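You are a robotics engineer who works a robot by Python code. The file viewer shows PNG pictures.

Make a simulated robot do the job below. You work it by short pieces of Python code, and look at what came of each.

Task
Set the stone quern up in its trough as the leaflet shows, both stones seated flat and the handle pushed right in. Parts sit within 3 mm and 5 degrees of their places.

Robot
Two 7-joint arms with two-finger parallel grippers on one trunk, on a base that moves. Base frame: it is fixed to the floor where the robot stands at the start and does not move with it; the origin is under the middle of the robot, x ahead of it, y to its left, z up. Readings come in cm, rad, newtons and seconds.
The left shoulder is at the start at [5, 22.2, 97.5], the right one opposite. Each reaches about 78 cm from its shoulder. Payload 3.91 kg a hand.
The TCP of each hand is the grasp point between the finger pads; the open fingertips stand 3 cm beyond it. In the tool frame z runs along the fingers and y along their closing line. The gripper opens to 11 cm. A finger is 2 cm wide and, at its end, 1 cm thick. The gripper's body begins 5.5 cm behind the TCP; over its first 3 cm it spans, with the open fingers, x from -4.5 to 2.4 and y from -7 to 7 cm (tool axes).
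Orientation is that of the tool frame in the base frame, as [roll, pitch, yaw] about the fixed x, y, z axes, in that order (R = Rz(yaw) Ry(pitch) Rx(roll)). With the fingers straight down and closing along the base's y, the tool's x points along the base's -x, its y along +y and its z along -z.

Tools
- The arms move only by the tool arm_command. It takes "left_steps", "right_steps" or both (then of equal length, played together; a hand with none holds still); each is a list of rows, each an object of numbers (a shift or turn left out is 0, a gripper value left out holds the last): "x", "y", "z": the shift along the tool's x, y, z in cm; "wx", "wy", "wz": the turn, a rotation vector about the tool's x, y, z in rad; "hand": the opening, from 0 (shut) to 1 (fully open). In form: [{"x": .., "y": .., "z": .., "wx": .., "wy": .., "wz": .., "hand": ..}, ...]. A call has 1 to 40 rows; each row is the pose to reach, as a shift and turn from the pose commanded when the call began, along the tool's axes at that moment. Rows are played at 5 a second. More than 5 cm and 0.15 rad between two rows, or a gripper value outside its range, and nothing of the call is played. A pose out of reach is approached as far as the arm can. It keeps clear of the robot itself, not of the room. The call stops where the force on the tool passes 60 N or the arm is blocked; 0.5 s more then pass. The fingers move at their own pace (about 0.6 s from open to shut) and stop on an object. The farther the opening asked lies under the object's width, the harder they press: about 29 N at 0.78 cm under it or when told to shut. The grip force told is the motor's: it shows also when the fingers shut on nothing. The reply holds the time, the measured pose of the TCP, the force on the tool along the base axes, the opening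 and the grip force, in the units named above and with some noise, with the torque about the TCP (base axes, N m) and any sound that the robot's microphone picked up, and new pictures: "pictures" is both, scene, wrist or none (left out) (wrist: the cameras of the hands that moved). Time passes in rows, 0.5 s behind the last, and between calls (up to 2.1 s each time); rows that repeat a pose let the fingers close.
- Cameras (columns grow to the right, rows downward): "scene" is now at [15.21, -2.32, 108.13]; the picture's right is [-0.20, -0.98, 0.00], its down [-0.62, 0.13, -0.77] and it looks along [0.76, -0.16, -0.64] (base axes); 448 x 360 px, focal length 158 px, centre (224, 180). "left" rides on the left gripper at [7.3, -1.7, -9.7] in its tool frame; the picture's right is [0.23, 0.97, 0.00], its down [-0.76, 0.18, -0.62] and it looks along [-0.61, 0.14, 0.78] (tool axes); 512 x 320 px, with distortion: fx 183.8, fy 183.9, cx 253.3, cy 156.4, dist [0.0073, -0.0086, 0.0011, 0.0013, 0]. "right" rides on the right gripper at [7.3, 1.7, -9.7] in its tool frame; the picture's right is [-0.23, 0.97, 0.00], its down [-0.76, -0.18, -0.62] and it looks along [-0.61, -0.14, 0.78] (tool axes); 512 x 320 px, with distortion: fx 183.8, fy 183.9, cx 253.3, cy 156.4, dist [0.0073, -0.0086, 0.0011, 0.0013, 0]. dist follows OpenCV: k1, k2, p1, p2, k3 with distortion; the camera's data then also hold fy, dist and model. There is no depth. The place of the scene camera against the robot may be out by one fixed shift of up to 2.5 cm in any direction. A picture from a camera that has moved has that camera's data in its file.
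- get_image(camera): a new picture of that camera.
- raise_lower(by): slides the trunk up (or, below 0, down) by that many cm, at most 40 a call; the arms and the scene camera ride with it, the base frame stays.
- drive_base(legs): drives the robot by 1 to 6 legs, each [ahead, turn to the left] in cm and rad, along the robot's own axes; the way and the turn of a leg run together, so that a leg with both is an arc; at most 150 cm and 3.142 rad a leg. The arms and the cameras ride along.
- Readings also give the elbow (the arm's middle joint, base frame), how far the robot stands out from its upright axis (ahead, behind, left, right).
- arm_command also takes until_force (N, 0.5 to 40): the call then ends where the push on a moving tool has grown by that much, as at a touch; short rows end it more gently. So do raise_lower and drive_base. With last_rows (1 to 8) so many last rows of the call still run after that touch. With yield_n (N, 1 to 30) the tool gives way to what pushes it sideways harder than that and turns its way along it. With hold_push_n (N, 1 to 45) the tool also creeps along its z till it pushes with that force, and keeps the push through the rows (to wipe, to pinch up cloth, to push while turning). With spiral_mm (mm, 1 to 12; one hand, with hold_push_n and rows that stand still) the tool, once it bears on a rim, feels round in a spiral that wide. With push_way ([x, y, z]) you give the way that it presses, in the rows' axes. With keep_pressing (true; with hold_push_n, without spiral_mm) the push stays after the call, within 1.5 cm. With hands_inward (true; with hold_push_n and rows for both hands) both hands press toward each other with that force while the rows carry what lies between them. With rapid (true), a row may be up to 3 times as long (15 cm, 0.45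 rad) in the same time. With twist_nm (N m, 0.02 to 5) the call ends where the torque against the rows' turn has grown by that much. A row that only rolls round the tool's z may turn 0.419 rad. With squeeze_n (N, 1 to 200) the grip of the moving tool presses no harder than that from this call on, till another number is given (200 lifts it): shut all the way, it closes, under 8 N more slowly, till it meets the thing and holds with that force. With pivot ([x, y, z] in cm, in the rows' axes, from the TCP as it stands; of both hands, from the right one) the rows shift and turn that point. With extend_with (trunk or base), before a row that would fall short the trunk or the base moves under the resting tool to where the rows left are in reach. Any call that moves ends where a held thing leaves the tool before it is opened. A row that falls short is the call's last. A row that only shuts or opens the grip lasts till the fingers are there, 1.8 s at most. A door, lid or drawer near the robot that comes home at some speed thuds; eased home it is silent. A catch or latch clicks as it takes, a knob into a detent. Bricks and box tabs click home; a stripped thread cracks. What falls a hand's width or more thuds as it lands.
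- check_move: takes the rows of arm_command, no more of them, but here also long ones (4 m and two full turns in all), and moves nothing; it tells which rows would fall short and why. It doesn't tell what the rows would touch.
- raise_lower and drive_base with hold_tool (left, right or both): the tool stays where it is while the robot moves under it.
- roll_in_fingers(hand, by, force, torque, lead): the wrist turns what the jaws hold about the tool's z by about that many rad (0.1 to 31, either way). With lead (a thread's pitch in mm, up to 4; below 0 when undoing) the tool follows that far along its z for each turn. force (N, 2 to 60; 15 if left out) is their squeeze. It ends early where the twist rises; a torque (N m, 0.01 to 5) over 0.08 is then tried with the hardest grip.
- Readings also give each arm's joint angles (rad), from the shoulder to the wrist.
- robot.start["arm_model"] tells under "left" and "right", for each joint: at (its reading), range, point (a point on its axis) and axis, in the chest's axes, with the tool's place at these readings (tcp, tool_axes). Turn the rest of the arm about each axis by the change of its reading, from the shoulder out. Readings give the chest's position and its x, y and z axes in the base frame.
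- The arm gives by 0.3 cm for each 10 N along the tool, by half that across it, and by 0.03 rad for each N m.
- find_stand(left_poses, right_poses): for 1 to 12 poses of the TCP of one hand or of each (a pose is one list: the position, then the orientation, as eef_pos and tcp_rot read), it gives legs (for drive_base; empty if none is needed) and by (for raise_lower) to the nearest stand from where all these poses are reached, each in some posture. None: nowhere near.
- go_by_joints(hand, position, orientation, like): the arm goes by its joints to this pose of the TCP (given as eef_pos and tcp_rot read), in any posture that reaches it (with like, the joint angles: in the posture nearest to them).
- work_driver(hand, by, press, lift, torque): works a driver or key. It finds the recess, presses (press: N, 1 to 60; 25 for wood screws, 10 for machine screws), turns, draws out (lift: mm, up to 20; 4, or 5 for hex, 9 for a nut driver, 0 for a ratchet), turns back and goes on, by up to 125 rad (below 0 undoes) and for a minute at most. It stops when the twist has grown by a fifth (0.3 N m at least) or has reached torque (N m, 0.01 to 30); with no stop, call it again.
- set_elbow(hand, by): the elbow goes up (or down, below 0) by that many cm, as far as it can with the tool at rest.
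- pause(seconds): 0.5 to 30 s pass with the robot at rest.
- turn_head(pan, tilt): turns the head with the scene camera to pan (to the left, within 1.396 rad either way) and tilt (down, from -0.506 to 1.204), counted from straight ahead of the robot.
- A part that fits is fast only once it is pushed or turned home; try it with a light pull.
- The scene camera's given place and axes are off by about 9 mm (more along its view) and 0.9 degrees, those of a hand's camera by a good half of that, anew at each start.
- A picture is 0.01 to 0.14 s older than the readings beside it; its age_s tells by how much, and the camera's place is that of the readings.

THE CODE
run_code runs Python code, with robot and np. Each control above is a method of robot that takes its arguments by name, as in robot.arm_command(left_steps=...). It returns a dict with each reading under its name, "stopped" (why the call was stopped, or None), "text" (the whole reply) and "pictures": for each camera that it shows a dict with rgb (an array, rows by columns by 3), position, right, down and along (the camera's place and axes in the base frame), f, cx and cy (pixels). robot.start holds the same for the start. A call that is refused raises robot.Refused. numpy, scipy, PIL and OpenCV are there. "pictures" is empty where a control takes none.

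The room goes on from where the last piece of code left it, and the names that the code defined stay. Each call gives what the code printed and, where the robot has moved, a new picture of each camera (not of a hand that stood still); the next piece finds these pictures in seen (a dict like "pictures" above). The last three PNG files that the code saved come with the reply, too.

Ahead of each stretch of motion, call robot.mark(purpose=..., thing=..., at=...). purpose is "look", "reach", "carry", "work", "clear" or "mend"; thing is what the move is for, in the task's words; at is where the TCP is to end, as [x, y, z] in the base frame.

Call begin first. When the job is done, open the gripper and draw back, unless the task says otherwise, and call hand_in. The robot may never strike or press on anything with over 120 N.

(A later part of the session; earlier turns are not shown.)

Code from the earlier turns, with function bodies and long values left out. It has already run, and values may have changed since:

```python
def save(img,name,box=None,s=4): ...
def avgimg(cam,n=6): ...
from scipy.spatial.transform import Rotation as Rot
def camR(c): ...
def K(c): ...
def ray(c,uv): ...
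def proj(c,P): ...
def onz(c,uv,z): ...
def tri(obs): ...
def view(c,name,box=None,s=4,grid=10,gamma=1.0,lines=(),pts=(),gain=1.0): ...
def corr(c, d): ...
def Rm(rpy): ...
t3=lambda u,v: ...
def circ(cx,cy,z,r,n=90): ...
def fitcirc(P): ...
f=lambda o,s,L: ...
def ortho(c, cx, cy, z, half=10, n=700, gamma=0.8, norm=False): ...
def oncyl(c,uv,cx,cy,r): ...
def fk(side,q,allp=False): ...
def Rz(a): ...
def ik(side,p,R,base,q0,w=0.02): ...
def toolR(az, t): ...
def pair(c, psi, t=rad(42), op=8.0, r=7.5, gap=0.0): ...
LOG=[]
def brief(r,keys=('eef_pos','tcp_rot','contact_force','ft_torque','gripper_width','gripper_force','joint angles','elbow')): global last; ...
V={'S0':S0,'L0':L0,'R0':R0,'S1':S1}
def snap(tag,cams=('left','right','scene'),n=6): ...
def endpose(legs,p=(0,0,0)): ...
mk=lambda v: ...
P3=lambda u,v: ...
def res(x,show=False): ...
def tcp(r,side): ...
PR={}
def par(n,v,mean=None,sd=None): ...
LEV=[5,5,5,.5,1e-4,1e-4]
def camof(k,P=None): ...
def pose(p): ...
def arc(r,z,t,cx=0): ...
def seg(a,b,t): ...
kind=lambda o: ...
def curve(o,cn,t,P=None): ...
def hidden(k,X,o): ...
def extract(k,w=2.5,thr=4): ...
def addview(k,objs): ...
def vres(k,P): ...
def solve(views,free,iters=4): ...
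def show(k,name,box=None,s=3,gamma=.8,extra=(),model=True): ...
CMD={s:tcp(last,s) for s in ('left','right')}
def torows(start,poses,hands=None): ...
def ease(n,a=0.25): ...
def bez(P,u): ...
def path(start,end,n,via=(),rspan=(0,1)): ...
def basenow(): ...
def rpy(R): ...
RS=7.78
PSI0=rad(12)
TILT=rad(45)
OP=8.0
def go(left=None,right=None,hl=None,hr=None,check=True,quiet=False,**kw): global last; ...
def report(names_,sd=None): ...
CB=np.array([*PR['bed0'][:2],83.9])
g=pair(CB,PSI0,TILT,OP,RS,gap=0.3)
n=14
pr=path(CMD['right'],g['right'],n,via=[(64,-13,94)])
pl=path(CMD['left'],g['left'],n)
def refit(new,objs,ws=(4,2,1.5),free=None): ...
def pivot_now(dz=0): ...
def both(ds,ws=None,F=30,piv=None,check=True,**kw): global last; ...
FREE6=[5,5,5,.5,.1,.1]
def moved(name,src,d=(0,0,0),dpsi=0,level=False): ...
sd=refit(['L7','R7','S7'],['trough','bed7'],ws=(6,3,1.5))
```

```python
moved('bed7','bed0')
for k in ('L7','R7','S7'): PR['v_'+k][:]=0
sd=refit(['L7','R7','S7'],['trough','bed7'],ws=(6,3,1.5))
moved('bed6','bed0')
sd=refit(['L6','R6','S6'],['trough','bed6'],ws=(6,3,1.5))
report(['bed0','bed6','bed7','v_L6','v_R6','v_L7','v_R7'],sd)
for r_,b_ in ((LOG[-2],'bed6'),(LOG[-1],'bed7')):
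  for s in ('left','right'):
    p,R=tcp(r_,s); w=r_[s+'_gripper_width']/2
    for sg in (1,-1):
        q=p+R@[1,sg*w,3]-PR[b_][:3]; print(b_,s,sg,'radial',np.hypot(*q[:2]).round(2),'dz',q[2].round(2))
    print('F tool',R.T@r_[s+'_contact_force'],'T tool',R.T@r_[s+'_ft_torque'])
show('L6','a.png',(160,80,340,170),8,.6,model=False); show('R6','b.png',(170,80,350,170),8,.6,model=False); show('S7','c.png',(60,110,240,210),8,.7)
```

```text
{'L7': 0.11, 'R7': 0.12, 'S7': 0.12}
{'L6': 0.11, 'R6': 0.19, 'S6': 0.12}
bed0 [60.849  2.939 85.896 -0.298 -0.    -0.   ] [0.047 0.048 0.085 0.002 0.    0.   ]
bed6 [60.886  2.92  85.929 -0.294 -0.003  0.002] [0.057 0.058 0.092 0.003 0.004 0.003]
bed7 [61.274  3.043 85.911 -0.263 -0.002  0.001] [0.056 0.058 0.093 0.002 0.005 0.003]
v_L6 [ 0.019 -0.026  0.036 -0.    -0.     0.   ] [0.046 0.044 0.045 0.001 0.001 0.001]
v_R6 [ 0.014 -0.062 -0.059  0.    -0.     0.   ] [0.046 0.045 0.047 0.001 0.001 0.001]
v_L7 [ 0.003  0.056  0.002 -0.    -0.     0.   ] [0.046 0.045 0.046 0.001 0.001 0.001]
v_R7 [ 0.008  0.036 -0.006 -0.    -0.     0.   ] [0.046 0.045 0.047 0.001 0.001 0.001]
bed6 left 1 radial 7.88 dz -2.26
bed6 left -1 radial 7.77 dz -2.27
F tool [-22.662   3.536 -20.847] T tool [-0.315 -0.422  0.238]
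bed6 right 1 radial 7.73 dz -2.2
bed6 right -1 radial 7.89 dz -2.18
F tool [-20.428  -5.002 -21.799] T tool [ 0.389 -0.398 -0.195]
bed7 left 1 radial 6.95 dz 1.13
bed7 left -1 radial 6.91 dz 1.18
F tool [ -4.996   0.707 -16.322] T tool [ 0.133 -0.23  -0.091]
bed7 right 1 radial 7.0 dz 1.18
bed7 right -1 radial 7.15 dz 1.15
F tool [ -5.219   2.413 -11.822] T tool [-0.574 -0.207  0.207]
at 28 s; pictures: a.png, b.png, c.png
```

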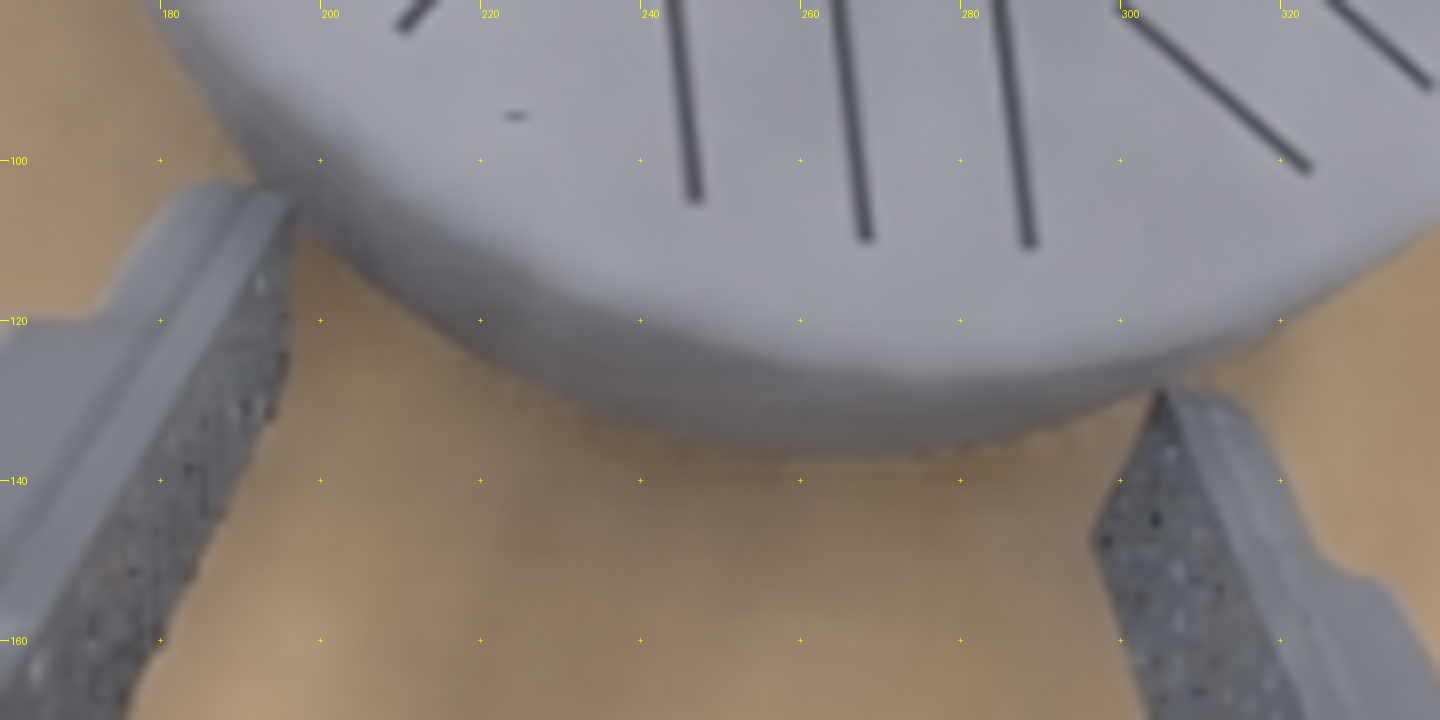

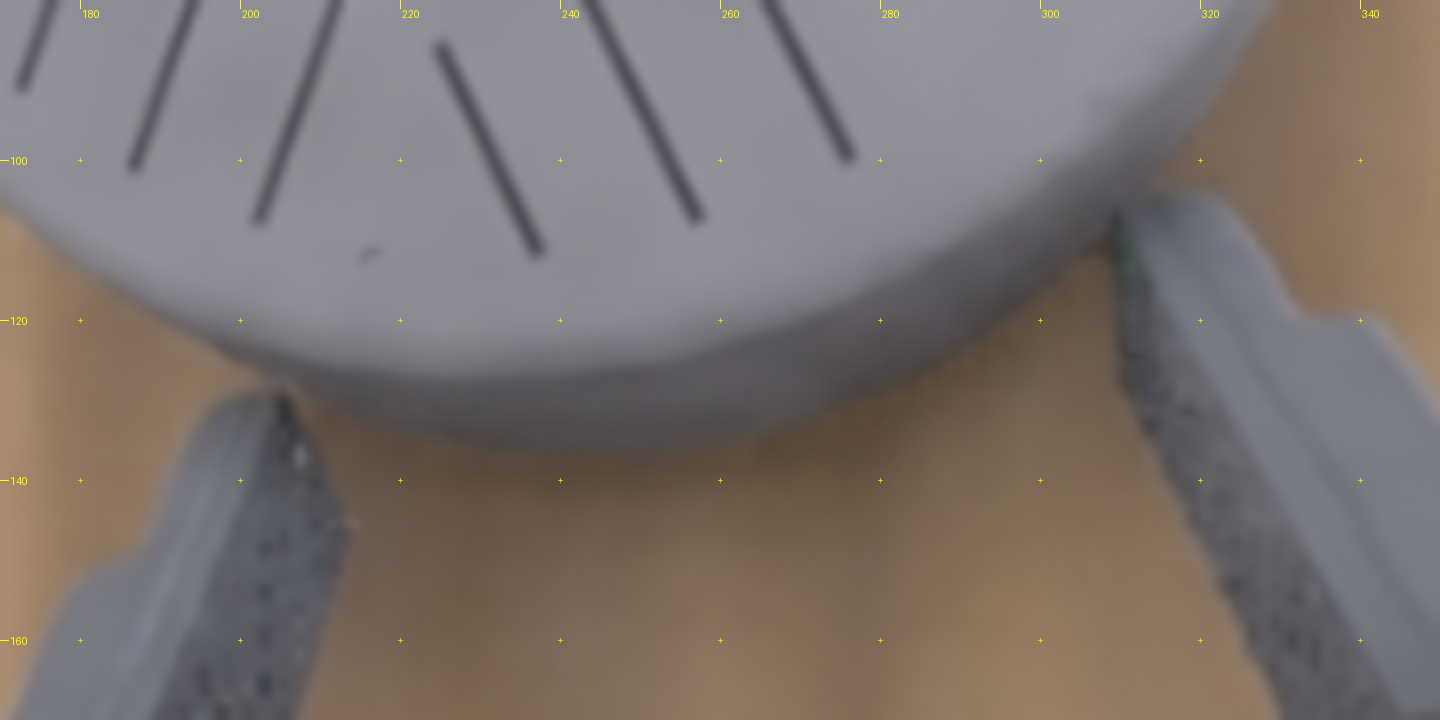

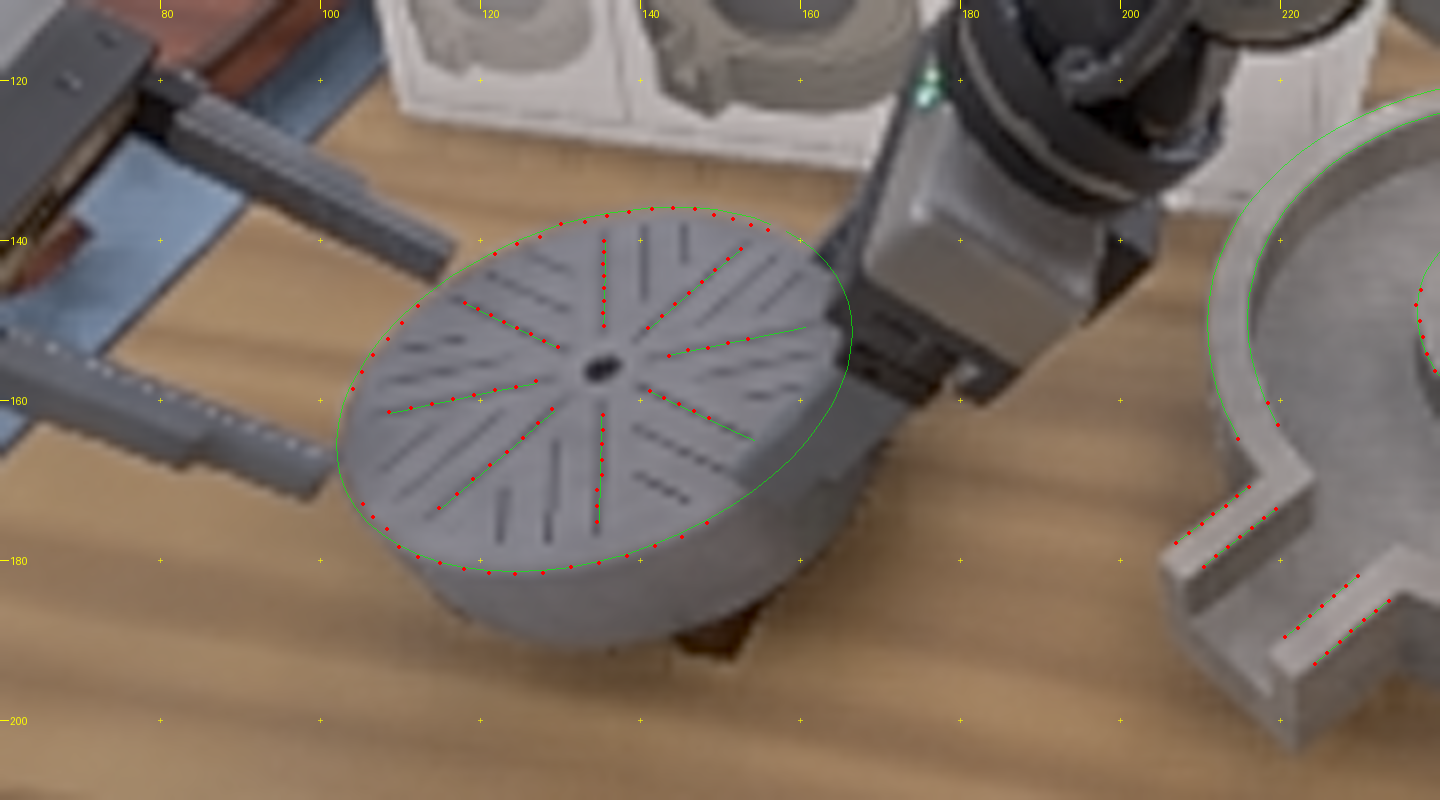

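```python
for s in ('left','right'):
    h=g[s][1][:,2]*[1,1,0]; h/=np.linalg.norm(h); m=tcp(last,s)[0]
    CMD[s]=(g[s][0]+[0,0,3.0]+h*((m-g[s][0])@h+0.3),g[s][1])
OP=11.0; RS=7.8
CB=np.array([*PR['bed7'][:2],83.75])
g=pair(CB,PSI0,TILT,OP,RS,gap=0.35)
up=pair(CB+[0,0,3.2],PSI0,TILT,OP,RS,gap=0.7)
pp={s:path(CMD[s],up[s],3)+path(up[s],g[s],6) for s in g}
robot.mark(purpose='mend',thing='bed stone',at=[float(v) for v in g['right'][0]])
r=go(left=pp['left'],right=pp['right'],hl=1.0,hr=1.0)
snap('8')
sd=refit(['L8','R8','S8'],['trough','bed7'],ws=(4,1.5))
report(['bed7','v_L8','v_R8'],sd)
def tips(b_,r_=None):
  r_=r_ or last; p0,R0_=pose(PR[b_])
  for s in ('left','right'):
    p,R=tcp(r_,s); w=r_[s+'_gripper_width']/2
    for sg in (1,-1):
        q=R0_.T@(p+R@[1,sg*w,3]-p0); print(b_,s,sg,'radial',np.hypot(*q[:2]).round(2),'dz',q[2].round(2))
tips('bed7')
```

```text
t: 30.4
left_eef_pos: [59.7, 11.48, 85.15]
left_tcp_rot: [3.135, -0.788, -1.359]
left_contact_force: [0.0, 0.0, -0.2]
left_ft_torque: [-0.02, 0.0, -0.01]
left_gripper_width: 10.99
left_gripper_force: 0.1
left_joint angles: [1.689, 1.726, -1.998, 1.787, -0.824, 1.178, -1.602]
left_elbow: [29.14, 24.15, 107.31]
right_eef_pos: [63.03, -5.4, 85.3]
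right_tcp_rot: [-3.141, -0.782, 1.782]
right_contact_force: [-1.0, -1.7, -0.3]
right_ft_torque: [-0.05, 0.02, 0.15]
right_gripper_width: 10.99
right_gripper_force: 0.0
right_joint angles: [1.281, -0.007, -1.567, 1.475, -1.59, 0.805, -0.387]
right_elbow: [62.12, -47.42, 99.97]
left joints allow a turn about the tool's z of: [1.396, -4.538]
right joints allow a turn about the tool's z of: [3.665, -2.618]
trunk travel left (down, up): [-32.7, 15.5]
robot x, y, heading: [27.99, -28.0, 0.027]
stands out: [43.3, 29.3, 58.1, 29.3]
chest position: [28.25, -27.81, 108.49]
chest axes: [[0.9997, 0.0228, 0.0], [-0.0228, 0.9997, 0.0002], [0.0, -0.0002, 1.0]]
head pan, tilt: [0.202, 0.949]
left off aim [ 0.237 -0.082 -0.014] [-0.004  0.004 -0.002]
right off aim [-0.054  0.076  0.136] [-0.003 -0.     0.002]
{'L8': 0.14, 'R8': 0.12, 'S8': 0.13}
bed7 [61.271  3.053 85.934 -0.264 -0.002 -0.   ] [0.05  0.05  0.087 0.002 0.003 0.002]
v_L8 [-0.051 -0.001  0.015 -0.    -0.    -0.   ] [0.037 0.036 0.038 0.001 0.001 0.001]
v_R8 [-0.054  0.047  0.04  -0.    -0.    -0.   ] [0.037 0.037 0.041 0.001 0.001 0.001]
bed7 left 1 radial 7.82 dz -2.15
bed7 left -1 radial 8.08 dz -2.2
bed7 right 1 radial 7.96 dz -2.07
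bed7 right -1 radial 8.03 dz -2.07
at 30 s; pictures: scene, right, left
```

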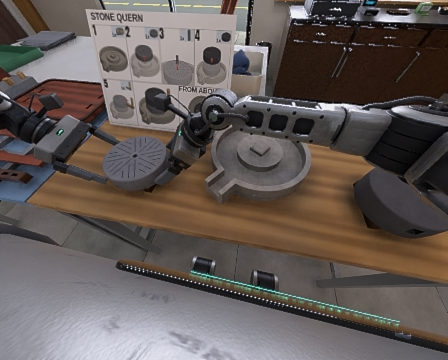

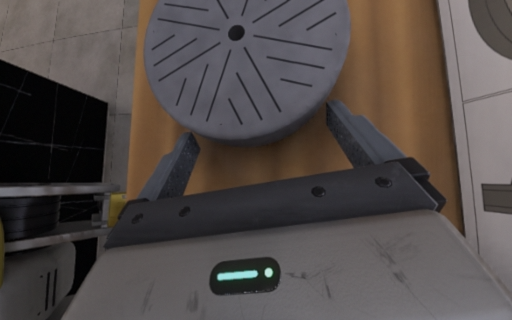

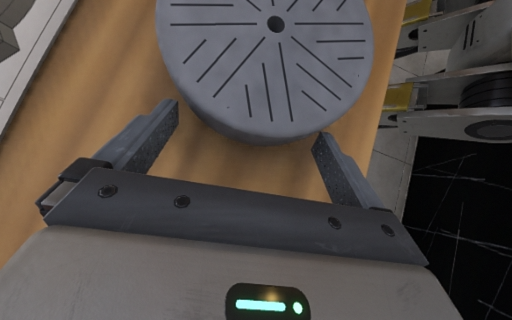

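```python
robot.mark(purpose='carry',thing='bed stone',at=[71.9,-36.0,87.5])
r=both([(0,0,z) for z in (0,0,0,0,0,0,.2,.5,.8,.8)],F=45)
snap('9')
moved('bed9','bed7',(0,0,0.2))
sd=refit(['L9','R9','S9'],['trough','bed9'],ws=(7,3,1.5))
report(['bed7','bed9'],sd); tips('bed9')
show('L9','a.png',(100,0,420,200),4); show('R9','b.png',(100,0,420,200),4)
```

```text
t: 32.7
left_eef_pos: [59.81, 11.22, 85.64]
left_tcp_rot: [3.135, -0.742, -1.35]
left_contact_force: [-7.7, 42.8, -6.6]
left_ft_torque: [0.87, 0.13, -0.35]
left_gripper_width: 11.0
left_gripper_force: 0.1
left_joint angles: [1.682, 1.73, -1.957, 1.824, -0.888, 1.176, -1.525]
left_elbow: [29.29, 24.27, 107.42]
right_eef_pos: [63.44, -4.81, 85.27]
right_tcp_rot: [-3.14, -0.724, 1.789]
right_contact_force: [7.5, -42.7, -8.0]
right_ft_torque: [-0.88, -0.23, 0.63]
right_gripper_width: 11.0
right_gripper_force: 0.3
right_joint angles: [1.306, -0.047, -1.567, 1.426, -1.58, 0.86, -0.389]
right_elbow: [62.37, -45.87, 100.55]
left joints allow a turn about the tool's z of: [1.396, -4.538]
right joints allow a turn about the tool's z of: [3.316, -2.618]
trunk travel left (down, up): [-32.7, 15.5]
robot x, y, heading: [28.0, -28.0, 0.027]
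stands out: [43.7, 29.3, 58.0, 29.3]
chest position: [28.11, -27.6, 108.33]
chest axes: [[0.9997, 0.0228, -0.0008], [-0.0228, 0.9997, -0.0007], [0.0008, 0.0008, 1.0]]
head pan, tilt: [0.202, 0.949]
left moved [ 0.11 -0.26  0.49] [0.045 0.01  0.009]
right moved [ 0.41  0.59 -0.03] [-0.057 -0.012  0.008]
mid [61.625  3.205 85.455] F [ -0.2   0.1 -14.6] stopped None
{'L9': 0.13, 'R9': 0.12, 'S9': 0.12}
bed7 [61.271  3.048 85.937 -0.264 -0.002 -0.001] [0.05  0.05  0.087 0.002 0.003 0.002]
bed9 [61.697  3.17  86.143 -0.276  0.03   0.007] [0.056 0.057 0.091 0.003 0.005 0.003]
bed9 left 1 radial 7.82 dz -2.18
bed9 left -1 radial 7.65 dz -2.23
bed9 right 1 radial 7.76 dz -2.3
bed9 right -1 radial 7.81 dz -2.28
at 33 s; pictures: scene, right, left, a.png, b.png
```

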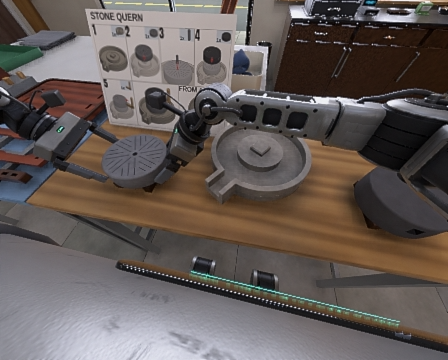

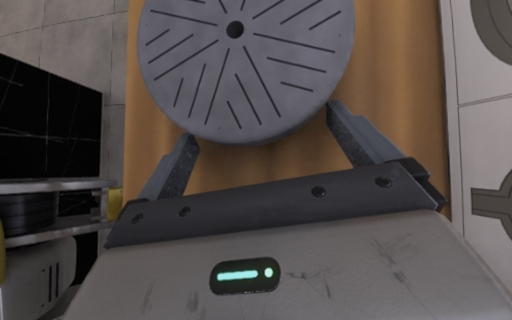

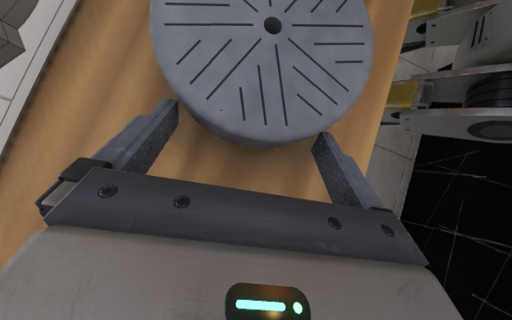

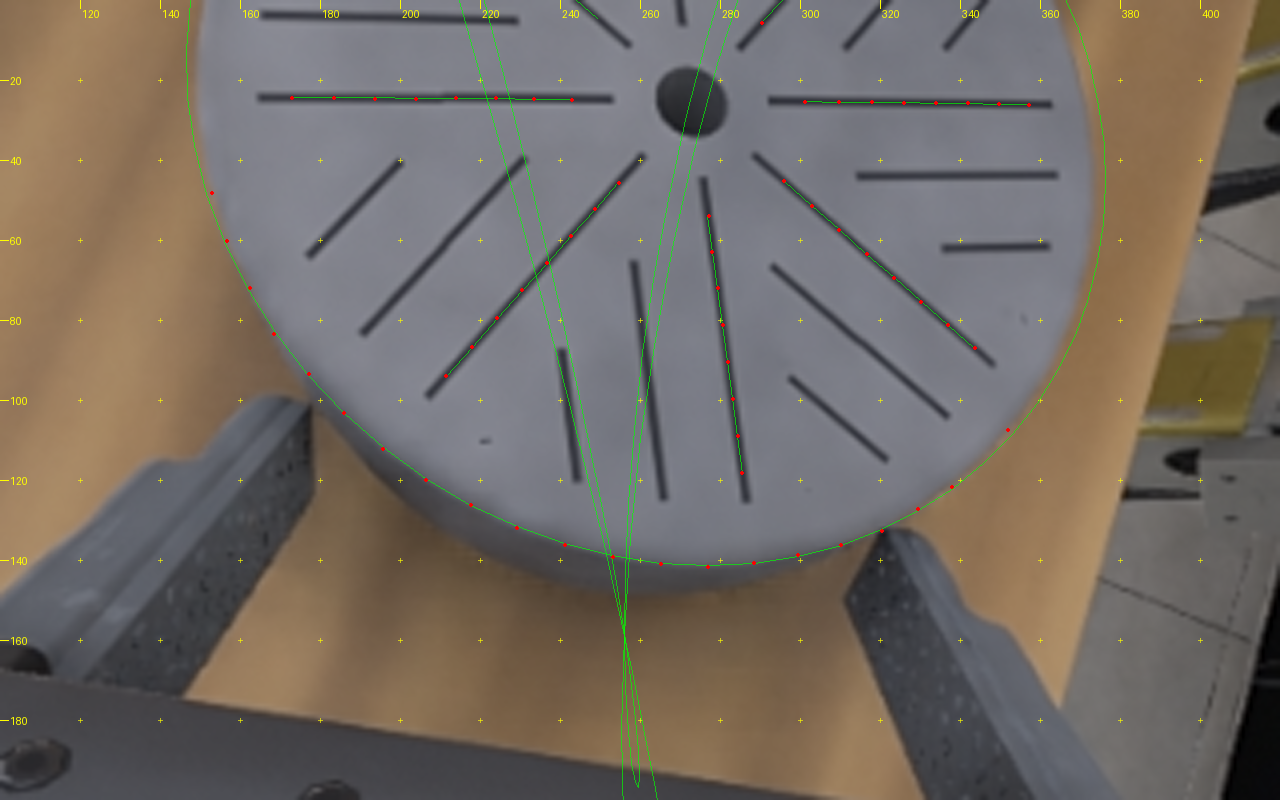

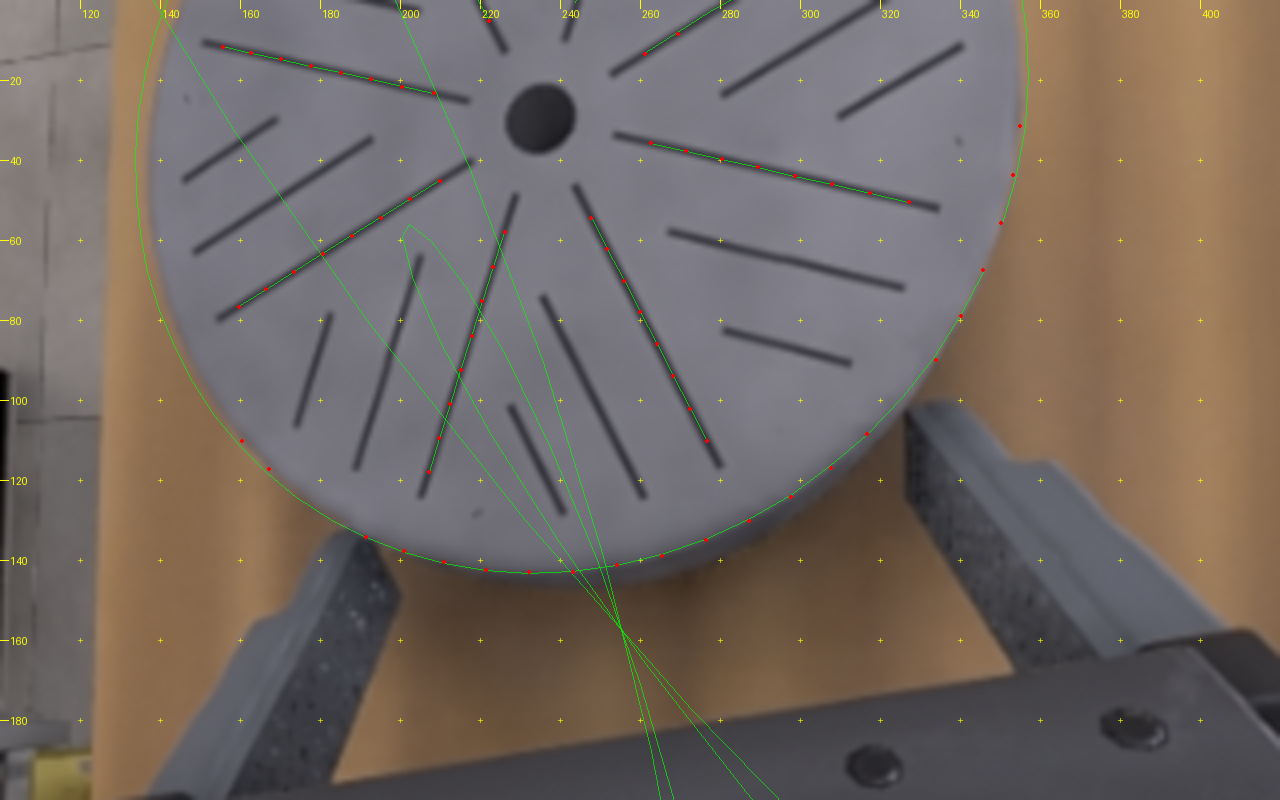

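```python
r=both([(0,0,z) for z in (0,.1,.4,.8,1.2,1.5)],F=45)
snap('10')
moved('bed10','bed9',(0,0,1.3))
sd=refit(['L10','R10','S10'],['trough','bed10'],ws=(7,3,1.5))
report(['bed9','bed10'],sd); tips('bed10')
show('L10','a.png',(100,0,420,200),4); show('R10','b.png',(100,0,420,200),4)
```

```text
t: 34.3
left_eef_pos: [59.88, 11.23, 87.39]
left_tcp_rot: [-3.136, -0.739, -1.355]
left_contact_force: [-8.8, 44.8, -6.2]
left_ft_torque: [0.88, 0.02, -0.2]
left_gripper_width: 11.0
left_gripper_force: 0.0
left_joint angles: [1.696, 1.745, -1.913, 1.843, -0.897, 1.21, -1.485]
left_elbow: [28.73, 24.1, 106.99]
right_eef_pos: [63.51, -4.84, 86.48]
right_tcp_rot: [-3.125, -0.713, 1.774]
right_contact_force: [7.2, -44.4, -12.2]
right_ft_torque: [-1.06, -0.02, 0.53]
right_gripper_width: 11.0
right_gripper_force: 0.2
right_joint angles: [1.332, -0.051, -1.552, 1.431, -1.564, 0.89, -0.368]
right_elbow: [62.3, -45.54, 101.51]
left joints allow a turn about the tool's z of: [1.571, -4.538]
right joints allow a turn about the tool's z of: [3.316, -2.618]
trunk travel left (down, up): [-32.7, 15.5]
robot x, y, heading: [27.99, -28.0, 0.027]
stands out: [43.8, 29.3, 57.9, 29.3]
chest position: [28.12, -27.59, 108.34]
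chest axes: [[0.9997, 0.0228, -0.001], [-0.0228, 0.9997, -0.0009], [0.001, 0.0009, 1.0]]
head pan, tilt: [0.202, 0.949]
left moved [0.07 0.01 1.75] [ 0.005 -0.008  0.003]
right moved [ 0.07 -0.03  1.21] [-0.013  0.009 -0.005]
mid [61.695  3.195 86.935] F [ -1.6   0.4 -18.4] stopped None
{'L10': 0.18, 'R10': 0.11, 'S10': 0.12}
bed9 [61.701  3.17  86.143 -0.276  0.03   0.006] [0.056 0.057 0.091 0.003 0.005 0.003]
bed10 [61.894  3.12  87.525 -0.285  0.046  0.02 ] [0.056 0.057 0.091 0.002 0.004 0.003]
bed10 left 1 radial 7.9 dz -2.03
bed10 left -1 radial 7.66 dz -1.88
bed10 right 1 radial 7.72 dz -2.41
bed10 right -1 radial 7.87 dz -2.38
at 34 s; pictures: scene, right, left, a.png, b.png
```

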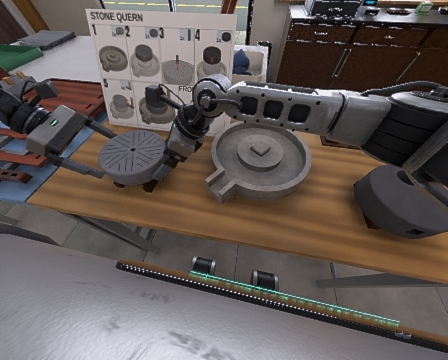

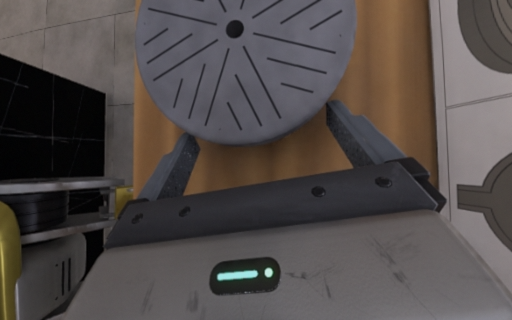

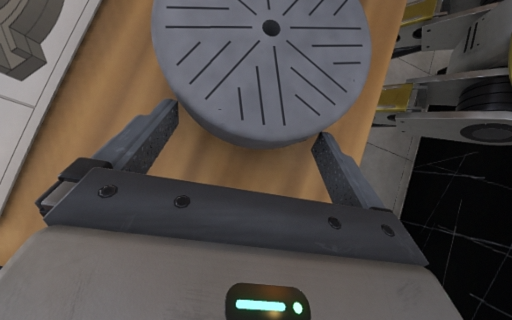

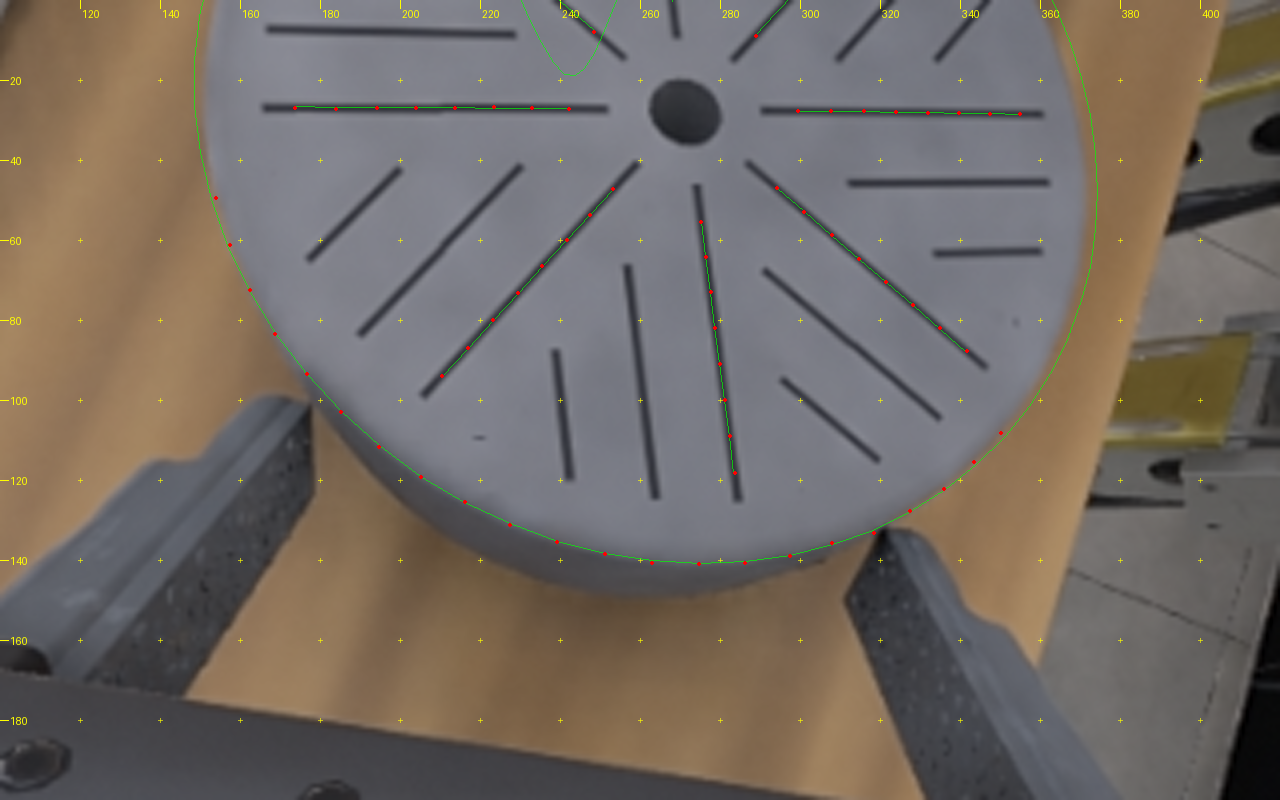

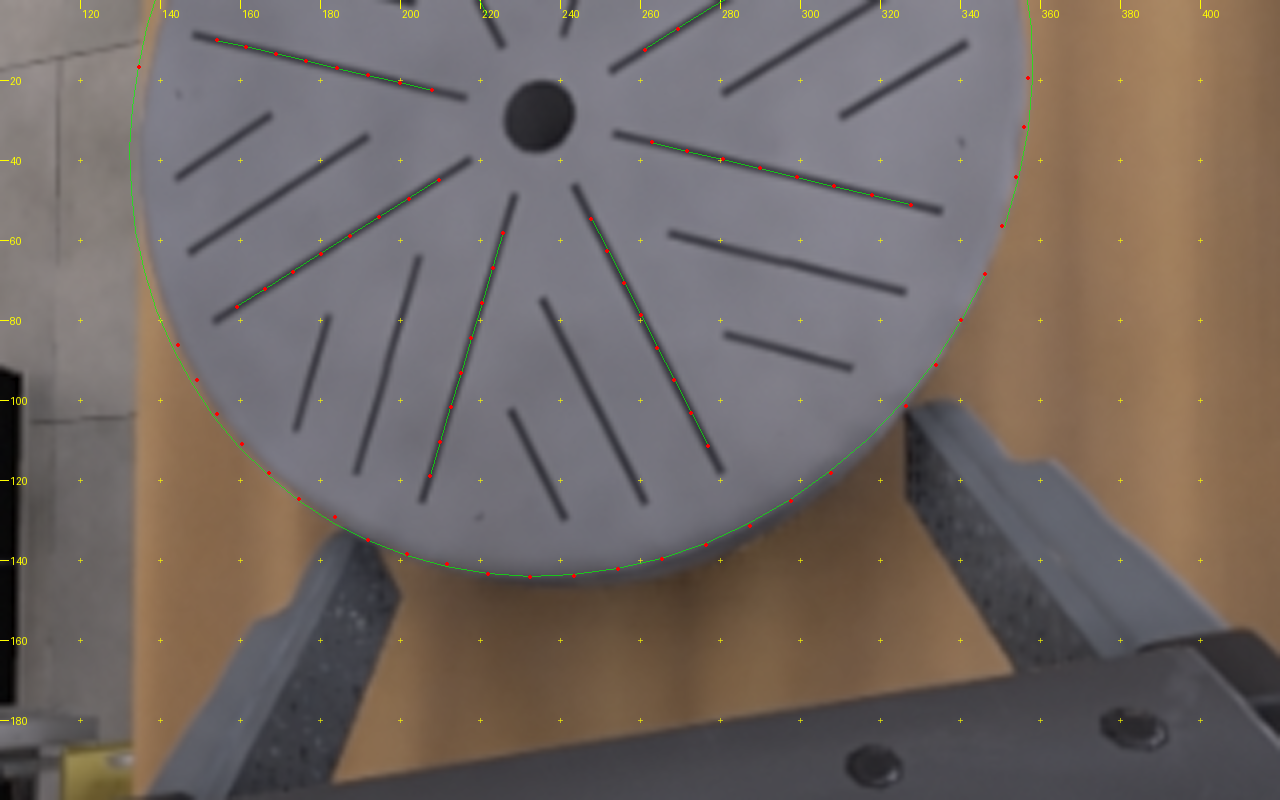

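```python
def tool_true(k):
    # tool pose of the hand that carries view k, with the view's own correction
    s=V[k]['cam']; p,R=tcp(V[k]['reading'],s); a=corr(V[k],PR['cam_'+s]); b=camof(k); dR=camR(b)@camR(a).T
    return b['position']+dR@(p-a['position']),dR@R
def tips(b_,tag):
    p0,R0_=pose(PR[b_]); o=[]
    for k in ('L'+tag,'R'+tag):
        p,R=tool_true(k); w=V[k]['reading'][V[k]['cam']+'_gripper_width']/2
        for sg in (1,-1):
            q=R0_.T@(p+R@[1,sg*w,3]-p0); o.append((float(np.hypot(*q[:2]).round(2)),float(q[2].round(2))))
    print(tag,'tips',o)
tips('bed7','8'); tips('bed9','9'); tips('bed10','10')
def both(ds,ws=None,F=45,piv=None,lev=None,**kw):
    # lev: how much the right hand rises against the left, per row
    global last
    ws=ws if ws is not None else [np.zeros(3)]*len(ds); lev=lev if lev is not None else [0]*len(ds); a={}
    for s,sg in (('left',-.5),('right',.5)):
        R=CMD[s][1]; a[s+'_steps']=[dict(zip(('x','y','z','wx','wy','wz'),[float(v) for v in np.r_[R.T@(np.array(d,float)+[0,0,sg*l]),R.T@np.array(w,float)]])) for d,w,l in zip(ds,ws,lev)]
    m0={s:tcp(last,s) for s in ('left','right')}
    r=robot.arm_command(**a,hold_push_n=F,hands_inward=True,pivot=piv or pivot_now(),**kw); last=r; LOG.append(r); print(r['text'])
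    for s in ('left','right'):
        m=tcp(r,s); print(s,'moved',m[0]-m0[s][0],Rot.from_matrix(m[1]@m0[s][1].T).as_rotvec())
        CMD[s]=(m[0],Rot.from_rotvec(ws[-1]).as_matrix()@CMD[s][1])
    print('mid',(tcp(r,'left')[0]+tcp(r,'right')[0])/2,'F',np.add(r['left_contact_force'],r['right_contact_force']),'stopped',r['stopped'])
    return r
def checkboth(ds,ws):
    mid=(CMD['left'][0]+CMD['right'][0])/2; a={}
    for s in ('left','right'):
        p,R=CMD[s]; a[s+'_steps']=torows(CMD[s],[(mid+d+Rot.from_rotvec(w).apply(p-mid),Rot.from_rotvec(w).as_matrix()@R) for d,w in zip(ds,ws)])
    print(robot.check_move(**a)['text'])
D=np.r_[PR['trough'][:2]-PR['bed10'][:2],2.6]
checkboth([np.array([0,0,2.6]),D,D-[0,0,2],D-[0,0,1],D-[0,0,2]],[(0,0,0),(0,0,-.276),(0,0,-.276),(0,0,.51),(0,0,.51)])
U=ease(6)
r=both([(.3*u*u,-.8*u*u,2.7*u) for u in U],[(0.002*u,-.01*u,-.02*u) for u in U],lev=[.35*u for u in U])
snap('11')
moved('bed11','bed10',(.3,-.8,2.6),-.02); PR['bed11'][4:]=(0.005,0)
sd=refit(['L11','R11','S11'],['trough','bed11'],ws=(7,3,1.5))
report(['bed10','bed11'],sd); tips('bed11','11')
show('L11','a.png',(100,0,420,200),3); show('R11','b.png',(100,0,420,200),3)
```

```text
8 tips [(7.79, -2.16), (8.11, -2.21), (7.92, -2.13), (8.1, -2.12)]
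9 tips [(7.8, -2.2), (7.7, -2.26), (7.72, -2.25), (7.84, -2.24)]
10 tips [(7.96, -2.08), (7.68, -1.93), (7.75, -2.37), (7.89, -2.34)]
every row is in reach
t: 36.0
left_eef_pos: [60.18, 10.57, 89.65]
left_tcp_rot: [-3.123, -0.737, -1.376]
left_contact_force: [-7.7, 45.4, -7.9]
left_ft_torque: [0.98, 0.04, -0.24]
left_gripper_width: 11.0
left_gripper_force: 0.2
left_joint angles: [1.716, 1.749, -1.848, 1.874, -0.906, 1.257, -1.422]
left_elbow: [28.63, 24.05, 107.34]
right_eef_pos: [63.61, -5.63, 89.56]
right_tcp_rot: [3.141, -0.72, 1.769]
right_contact_force: [8.6, -43.9, -9.9]
right_ft_torque: [-0.97, -0.06, 0.47]
right_gripper_width: 11.0
right_gripper_force: 0.8
right_joint angles: [1.388, -0.017, -1.518, 1.496, -1.557, 0.916, -0.307]
right_elbow: [62.73, -46.47, 103.24]
left joints allow a turn about the tool's z of: [1.571, -4.363]
right joints allow a turn about the tool's z of: [3.316, -2.618]
trunk travel left (down, up): [-32.7, 15.5]
robot x, y, heading: [27.99, -28.0, 0.027]
stands out: [43.8, 29.3, 57.7, 29.3]
chest position: [28.12, -27.59, 108.34]
chest axes: [[0.9997, 0.0228, -0.001], [-0.0228, 0.9997, -0.0008], [0.001, 0.0009, 1.0]]
head pan, tilt: [0.202, 0.949]
left moved [ 0.3  -0.66  2.26] [ 0.004 -0.009 -0.012]
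right moved [ 0.1  -0.79  3.08] [ 0.009 -0.011 -0.016]
mid [61.895  2.47  89.605] F [  0.9   1.5 -17.8] stopped None
{'L11': 0.16, 'R11': 0.16, 'S11': 0.12}
bed10 [61.894  3.118 87.529 -0.285  0.046  0.02 ] [0.056 0.057 0.09  0.002 0.004 0.003]
bed11 [62.038  2.485 90.244 -0.298 -0.013 -0.004] [0.056 0.057 0.09  0.002 0.004 0.003]
11 tips [(7.88, -2.1), (7.78, -1.96), (7.68, -2.36), (7.85, -2.35)]
at 36 s; pictures: scene, right, left, a.png, b.png
```

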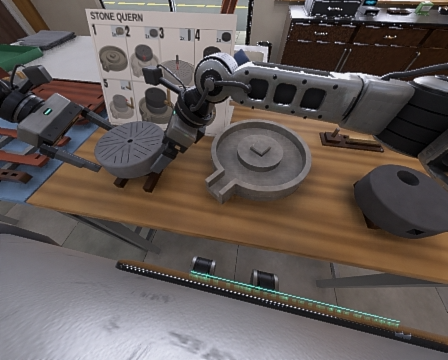

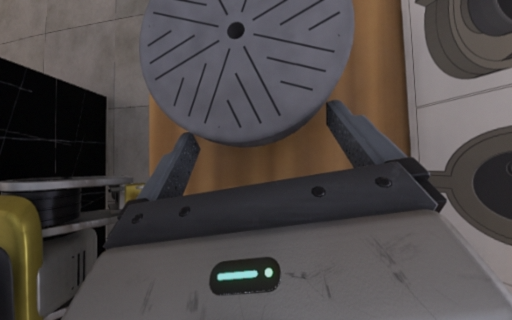

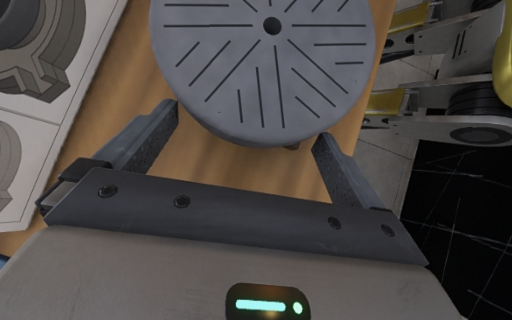

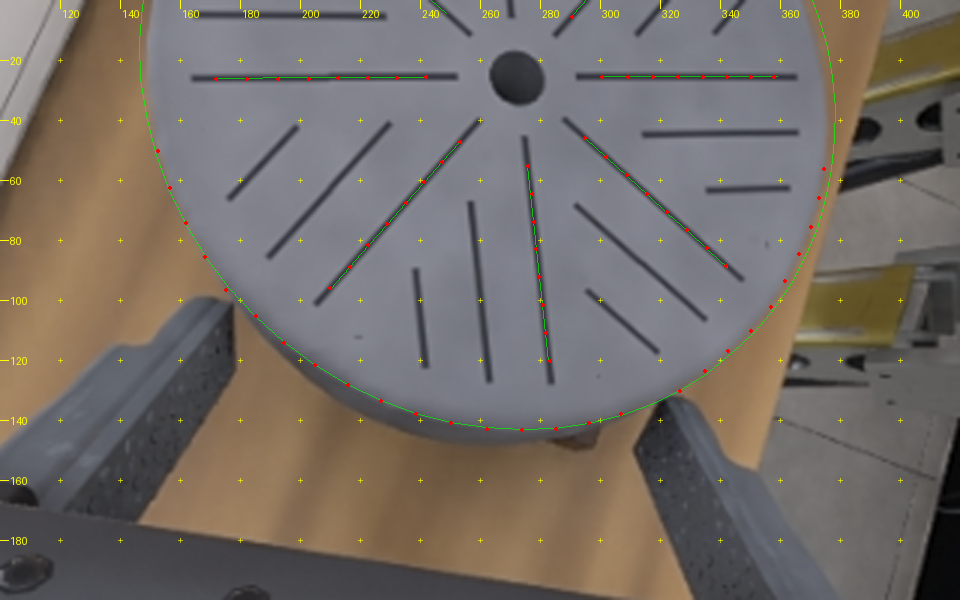

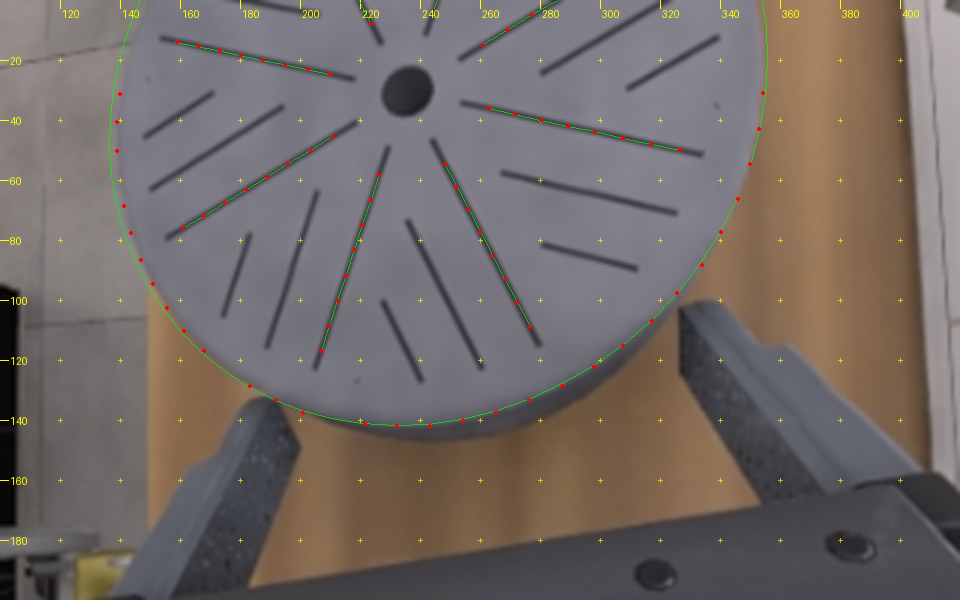

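```python
YB=PR['trough'][3]-np.pi
D=np.r_[PR['trough'][:2]-PR['bed11'][:2],-0.1]; dpsi=YB-PR['bed11'][3]
U=ease(18,.35)
robot.mark(purpose='carry',thing='bed stone',at=[71.9,-35.8,87.6])
r=both([D*u+[0,0,3.2*u*(1-u)] for u in U],[(0,0,dpsi*u) for u in U],lev=[-.07*u for u in U])
snap('12')
def follow(new,old,r0,r1):
    m=lambda r:(tcp(r,'left')[0]+tcp(r,'right')[0])/2; d=lambda r:tcp(r,'left')[0]-tcp(r,'right')[0]
    dy=np.arctan2(d(r1)[1],d(r1)[0])-np.arctan2(d(r0)[1],d(r0)[0]); moved(new,old,m(r1)-m(r0),dy)
    ax=np.array([d(r1)[1],-d(r1)[0]]); ax/=np.linalg.norm(ax)
    PR[new][4:]=Rz(dy)[:2,:2]@PR[new][4:]+ax*(d(r1)[2]-d(r0)[2])/14
follow('bed12','bed11',LOG[-2],LOG[-1])
sd=refit(['L12','R12','S12'],['trough','bed12'],ws=(7,3,1.5))
report(['trough','bed12','v_L12','v_R12'],sd); tips('bed12','12'); print(YB)
show('L12','a.png',(40,0,480,220),3); show('R12','b.png',(40,0,480,220),3); show('S12','c.png',(160,80,360,220),6)
```

```text
t: 39.0
left_eef_pos: [68.05, -9.68, 91.07]
left_tcp_rot: [-3.123, -0.776, -1.577]
left_contact_force: [-0.9, 5.1, 2.2]
left_ft_torque: [0.07, 0.04, -0.06]
left_gripper_width: 10.99
left_gripper_force: 0.1
left_joint angles: [1.642, 1.168, -1.784, 1.936, -0.923, 0.946, -1.094]
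left_elbow: [45.52, 21.58, 109.05]
right_eef_pos: [68.42, -26.08, 91.07]
right_tcp_rot: [3.128, -0.785, 1.584]
right_contact_force: [0.8, 0.0, 0.5]
right_ft_torque: [0.02, 0.0, 0.01]
right_gripper_width: 10.99
right_gripper_force: 0.0
right_joint angles: [1.321, 0.674, -1.41, 1.936, -1.477, 0.901, -0.405]
right_elbow: [57.63, -66.11, 102.81]
left joints allow a turn about the tool's z of: [1.92, -4.363]
right joints allow a turn about the tool's z of: [4.887, -2.443]
trunk travel left (down, up): [-32.7, 15.5]
robot x, y, heading: [28.0, -28.01, 0.027]
stands out: [47.3, 29.3, 55.4, 45.5]
chest position: [28.13, -27.75, 108.43]
chest axes: [[0.9997, 0.0226, 0.0003], [-0.0226, 0.9997, 0.0001], [-0.0003, -0.0001, 1.0]]
head pan, tilt: [0.202, 0.949]
stops so far: 1, the hardest at 105 N
stopped in row 13 (left hand): the force on the tool passed its limit at 105 N (the readings are from after the stop); the commanded pose is now the measured one
left moved [  7.87 -20.25   1.42] [-0.039 -0.004 -0.201]
right moved [  4.81 -20.45   1.51] [ 0.066 -0.003 -0.194]
mid [ 68.235 -17.88   91.07 ] F [-0.1  5.1  2.7] stopped stopped in row 13 (left hand): the force on the tool passed its limit at 105 N (the readings are from after the stop); the commanded pose is now the measured one
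{'L12': 0.33, 'R12': 0.14, 'S12': 0.16}
trough [ 72.342 -27.622  84.5     2.578  -0.     -0.   ] [0.048 0.041 0.081 0.002 0.    0.   ]
bed12 [ 68.36  -17.836  91.651  -0.492  -0.022  -0.003] [0.054 0.049 0.089 0.005 0.009 0.006]
v_L12 [-0.028  0.004 -0.012 -0.    -0.001 -0.001] [0.043 0.041 0.046 0.001 0.001 0.001]
v_R12 [ 0.042 -0.025 -0.029  0.     0.    -0.   ] [0.041 0.038 0.04  0.001 0.001 0.001]
12 tips [(7.85, -1.95), (7.56, -1.84), (7.74, -2.05), (7.61, -2.13)]
-0.5617078729962608
at 39 s; hardest force stop 105 N; pictures: scene, right, left, a.png, b.png, c.png
```

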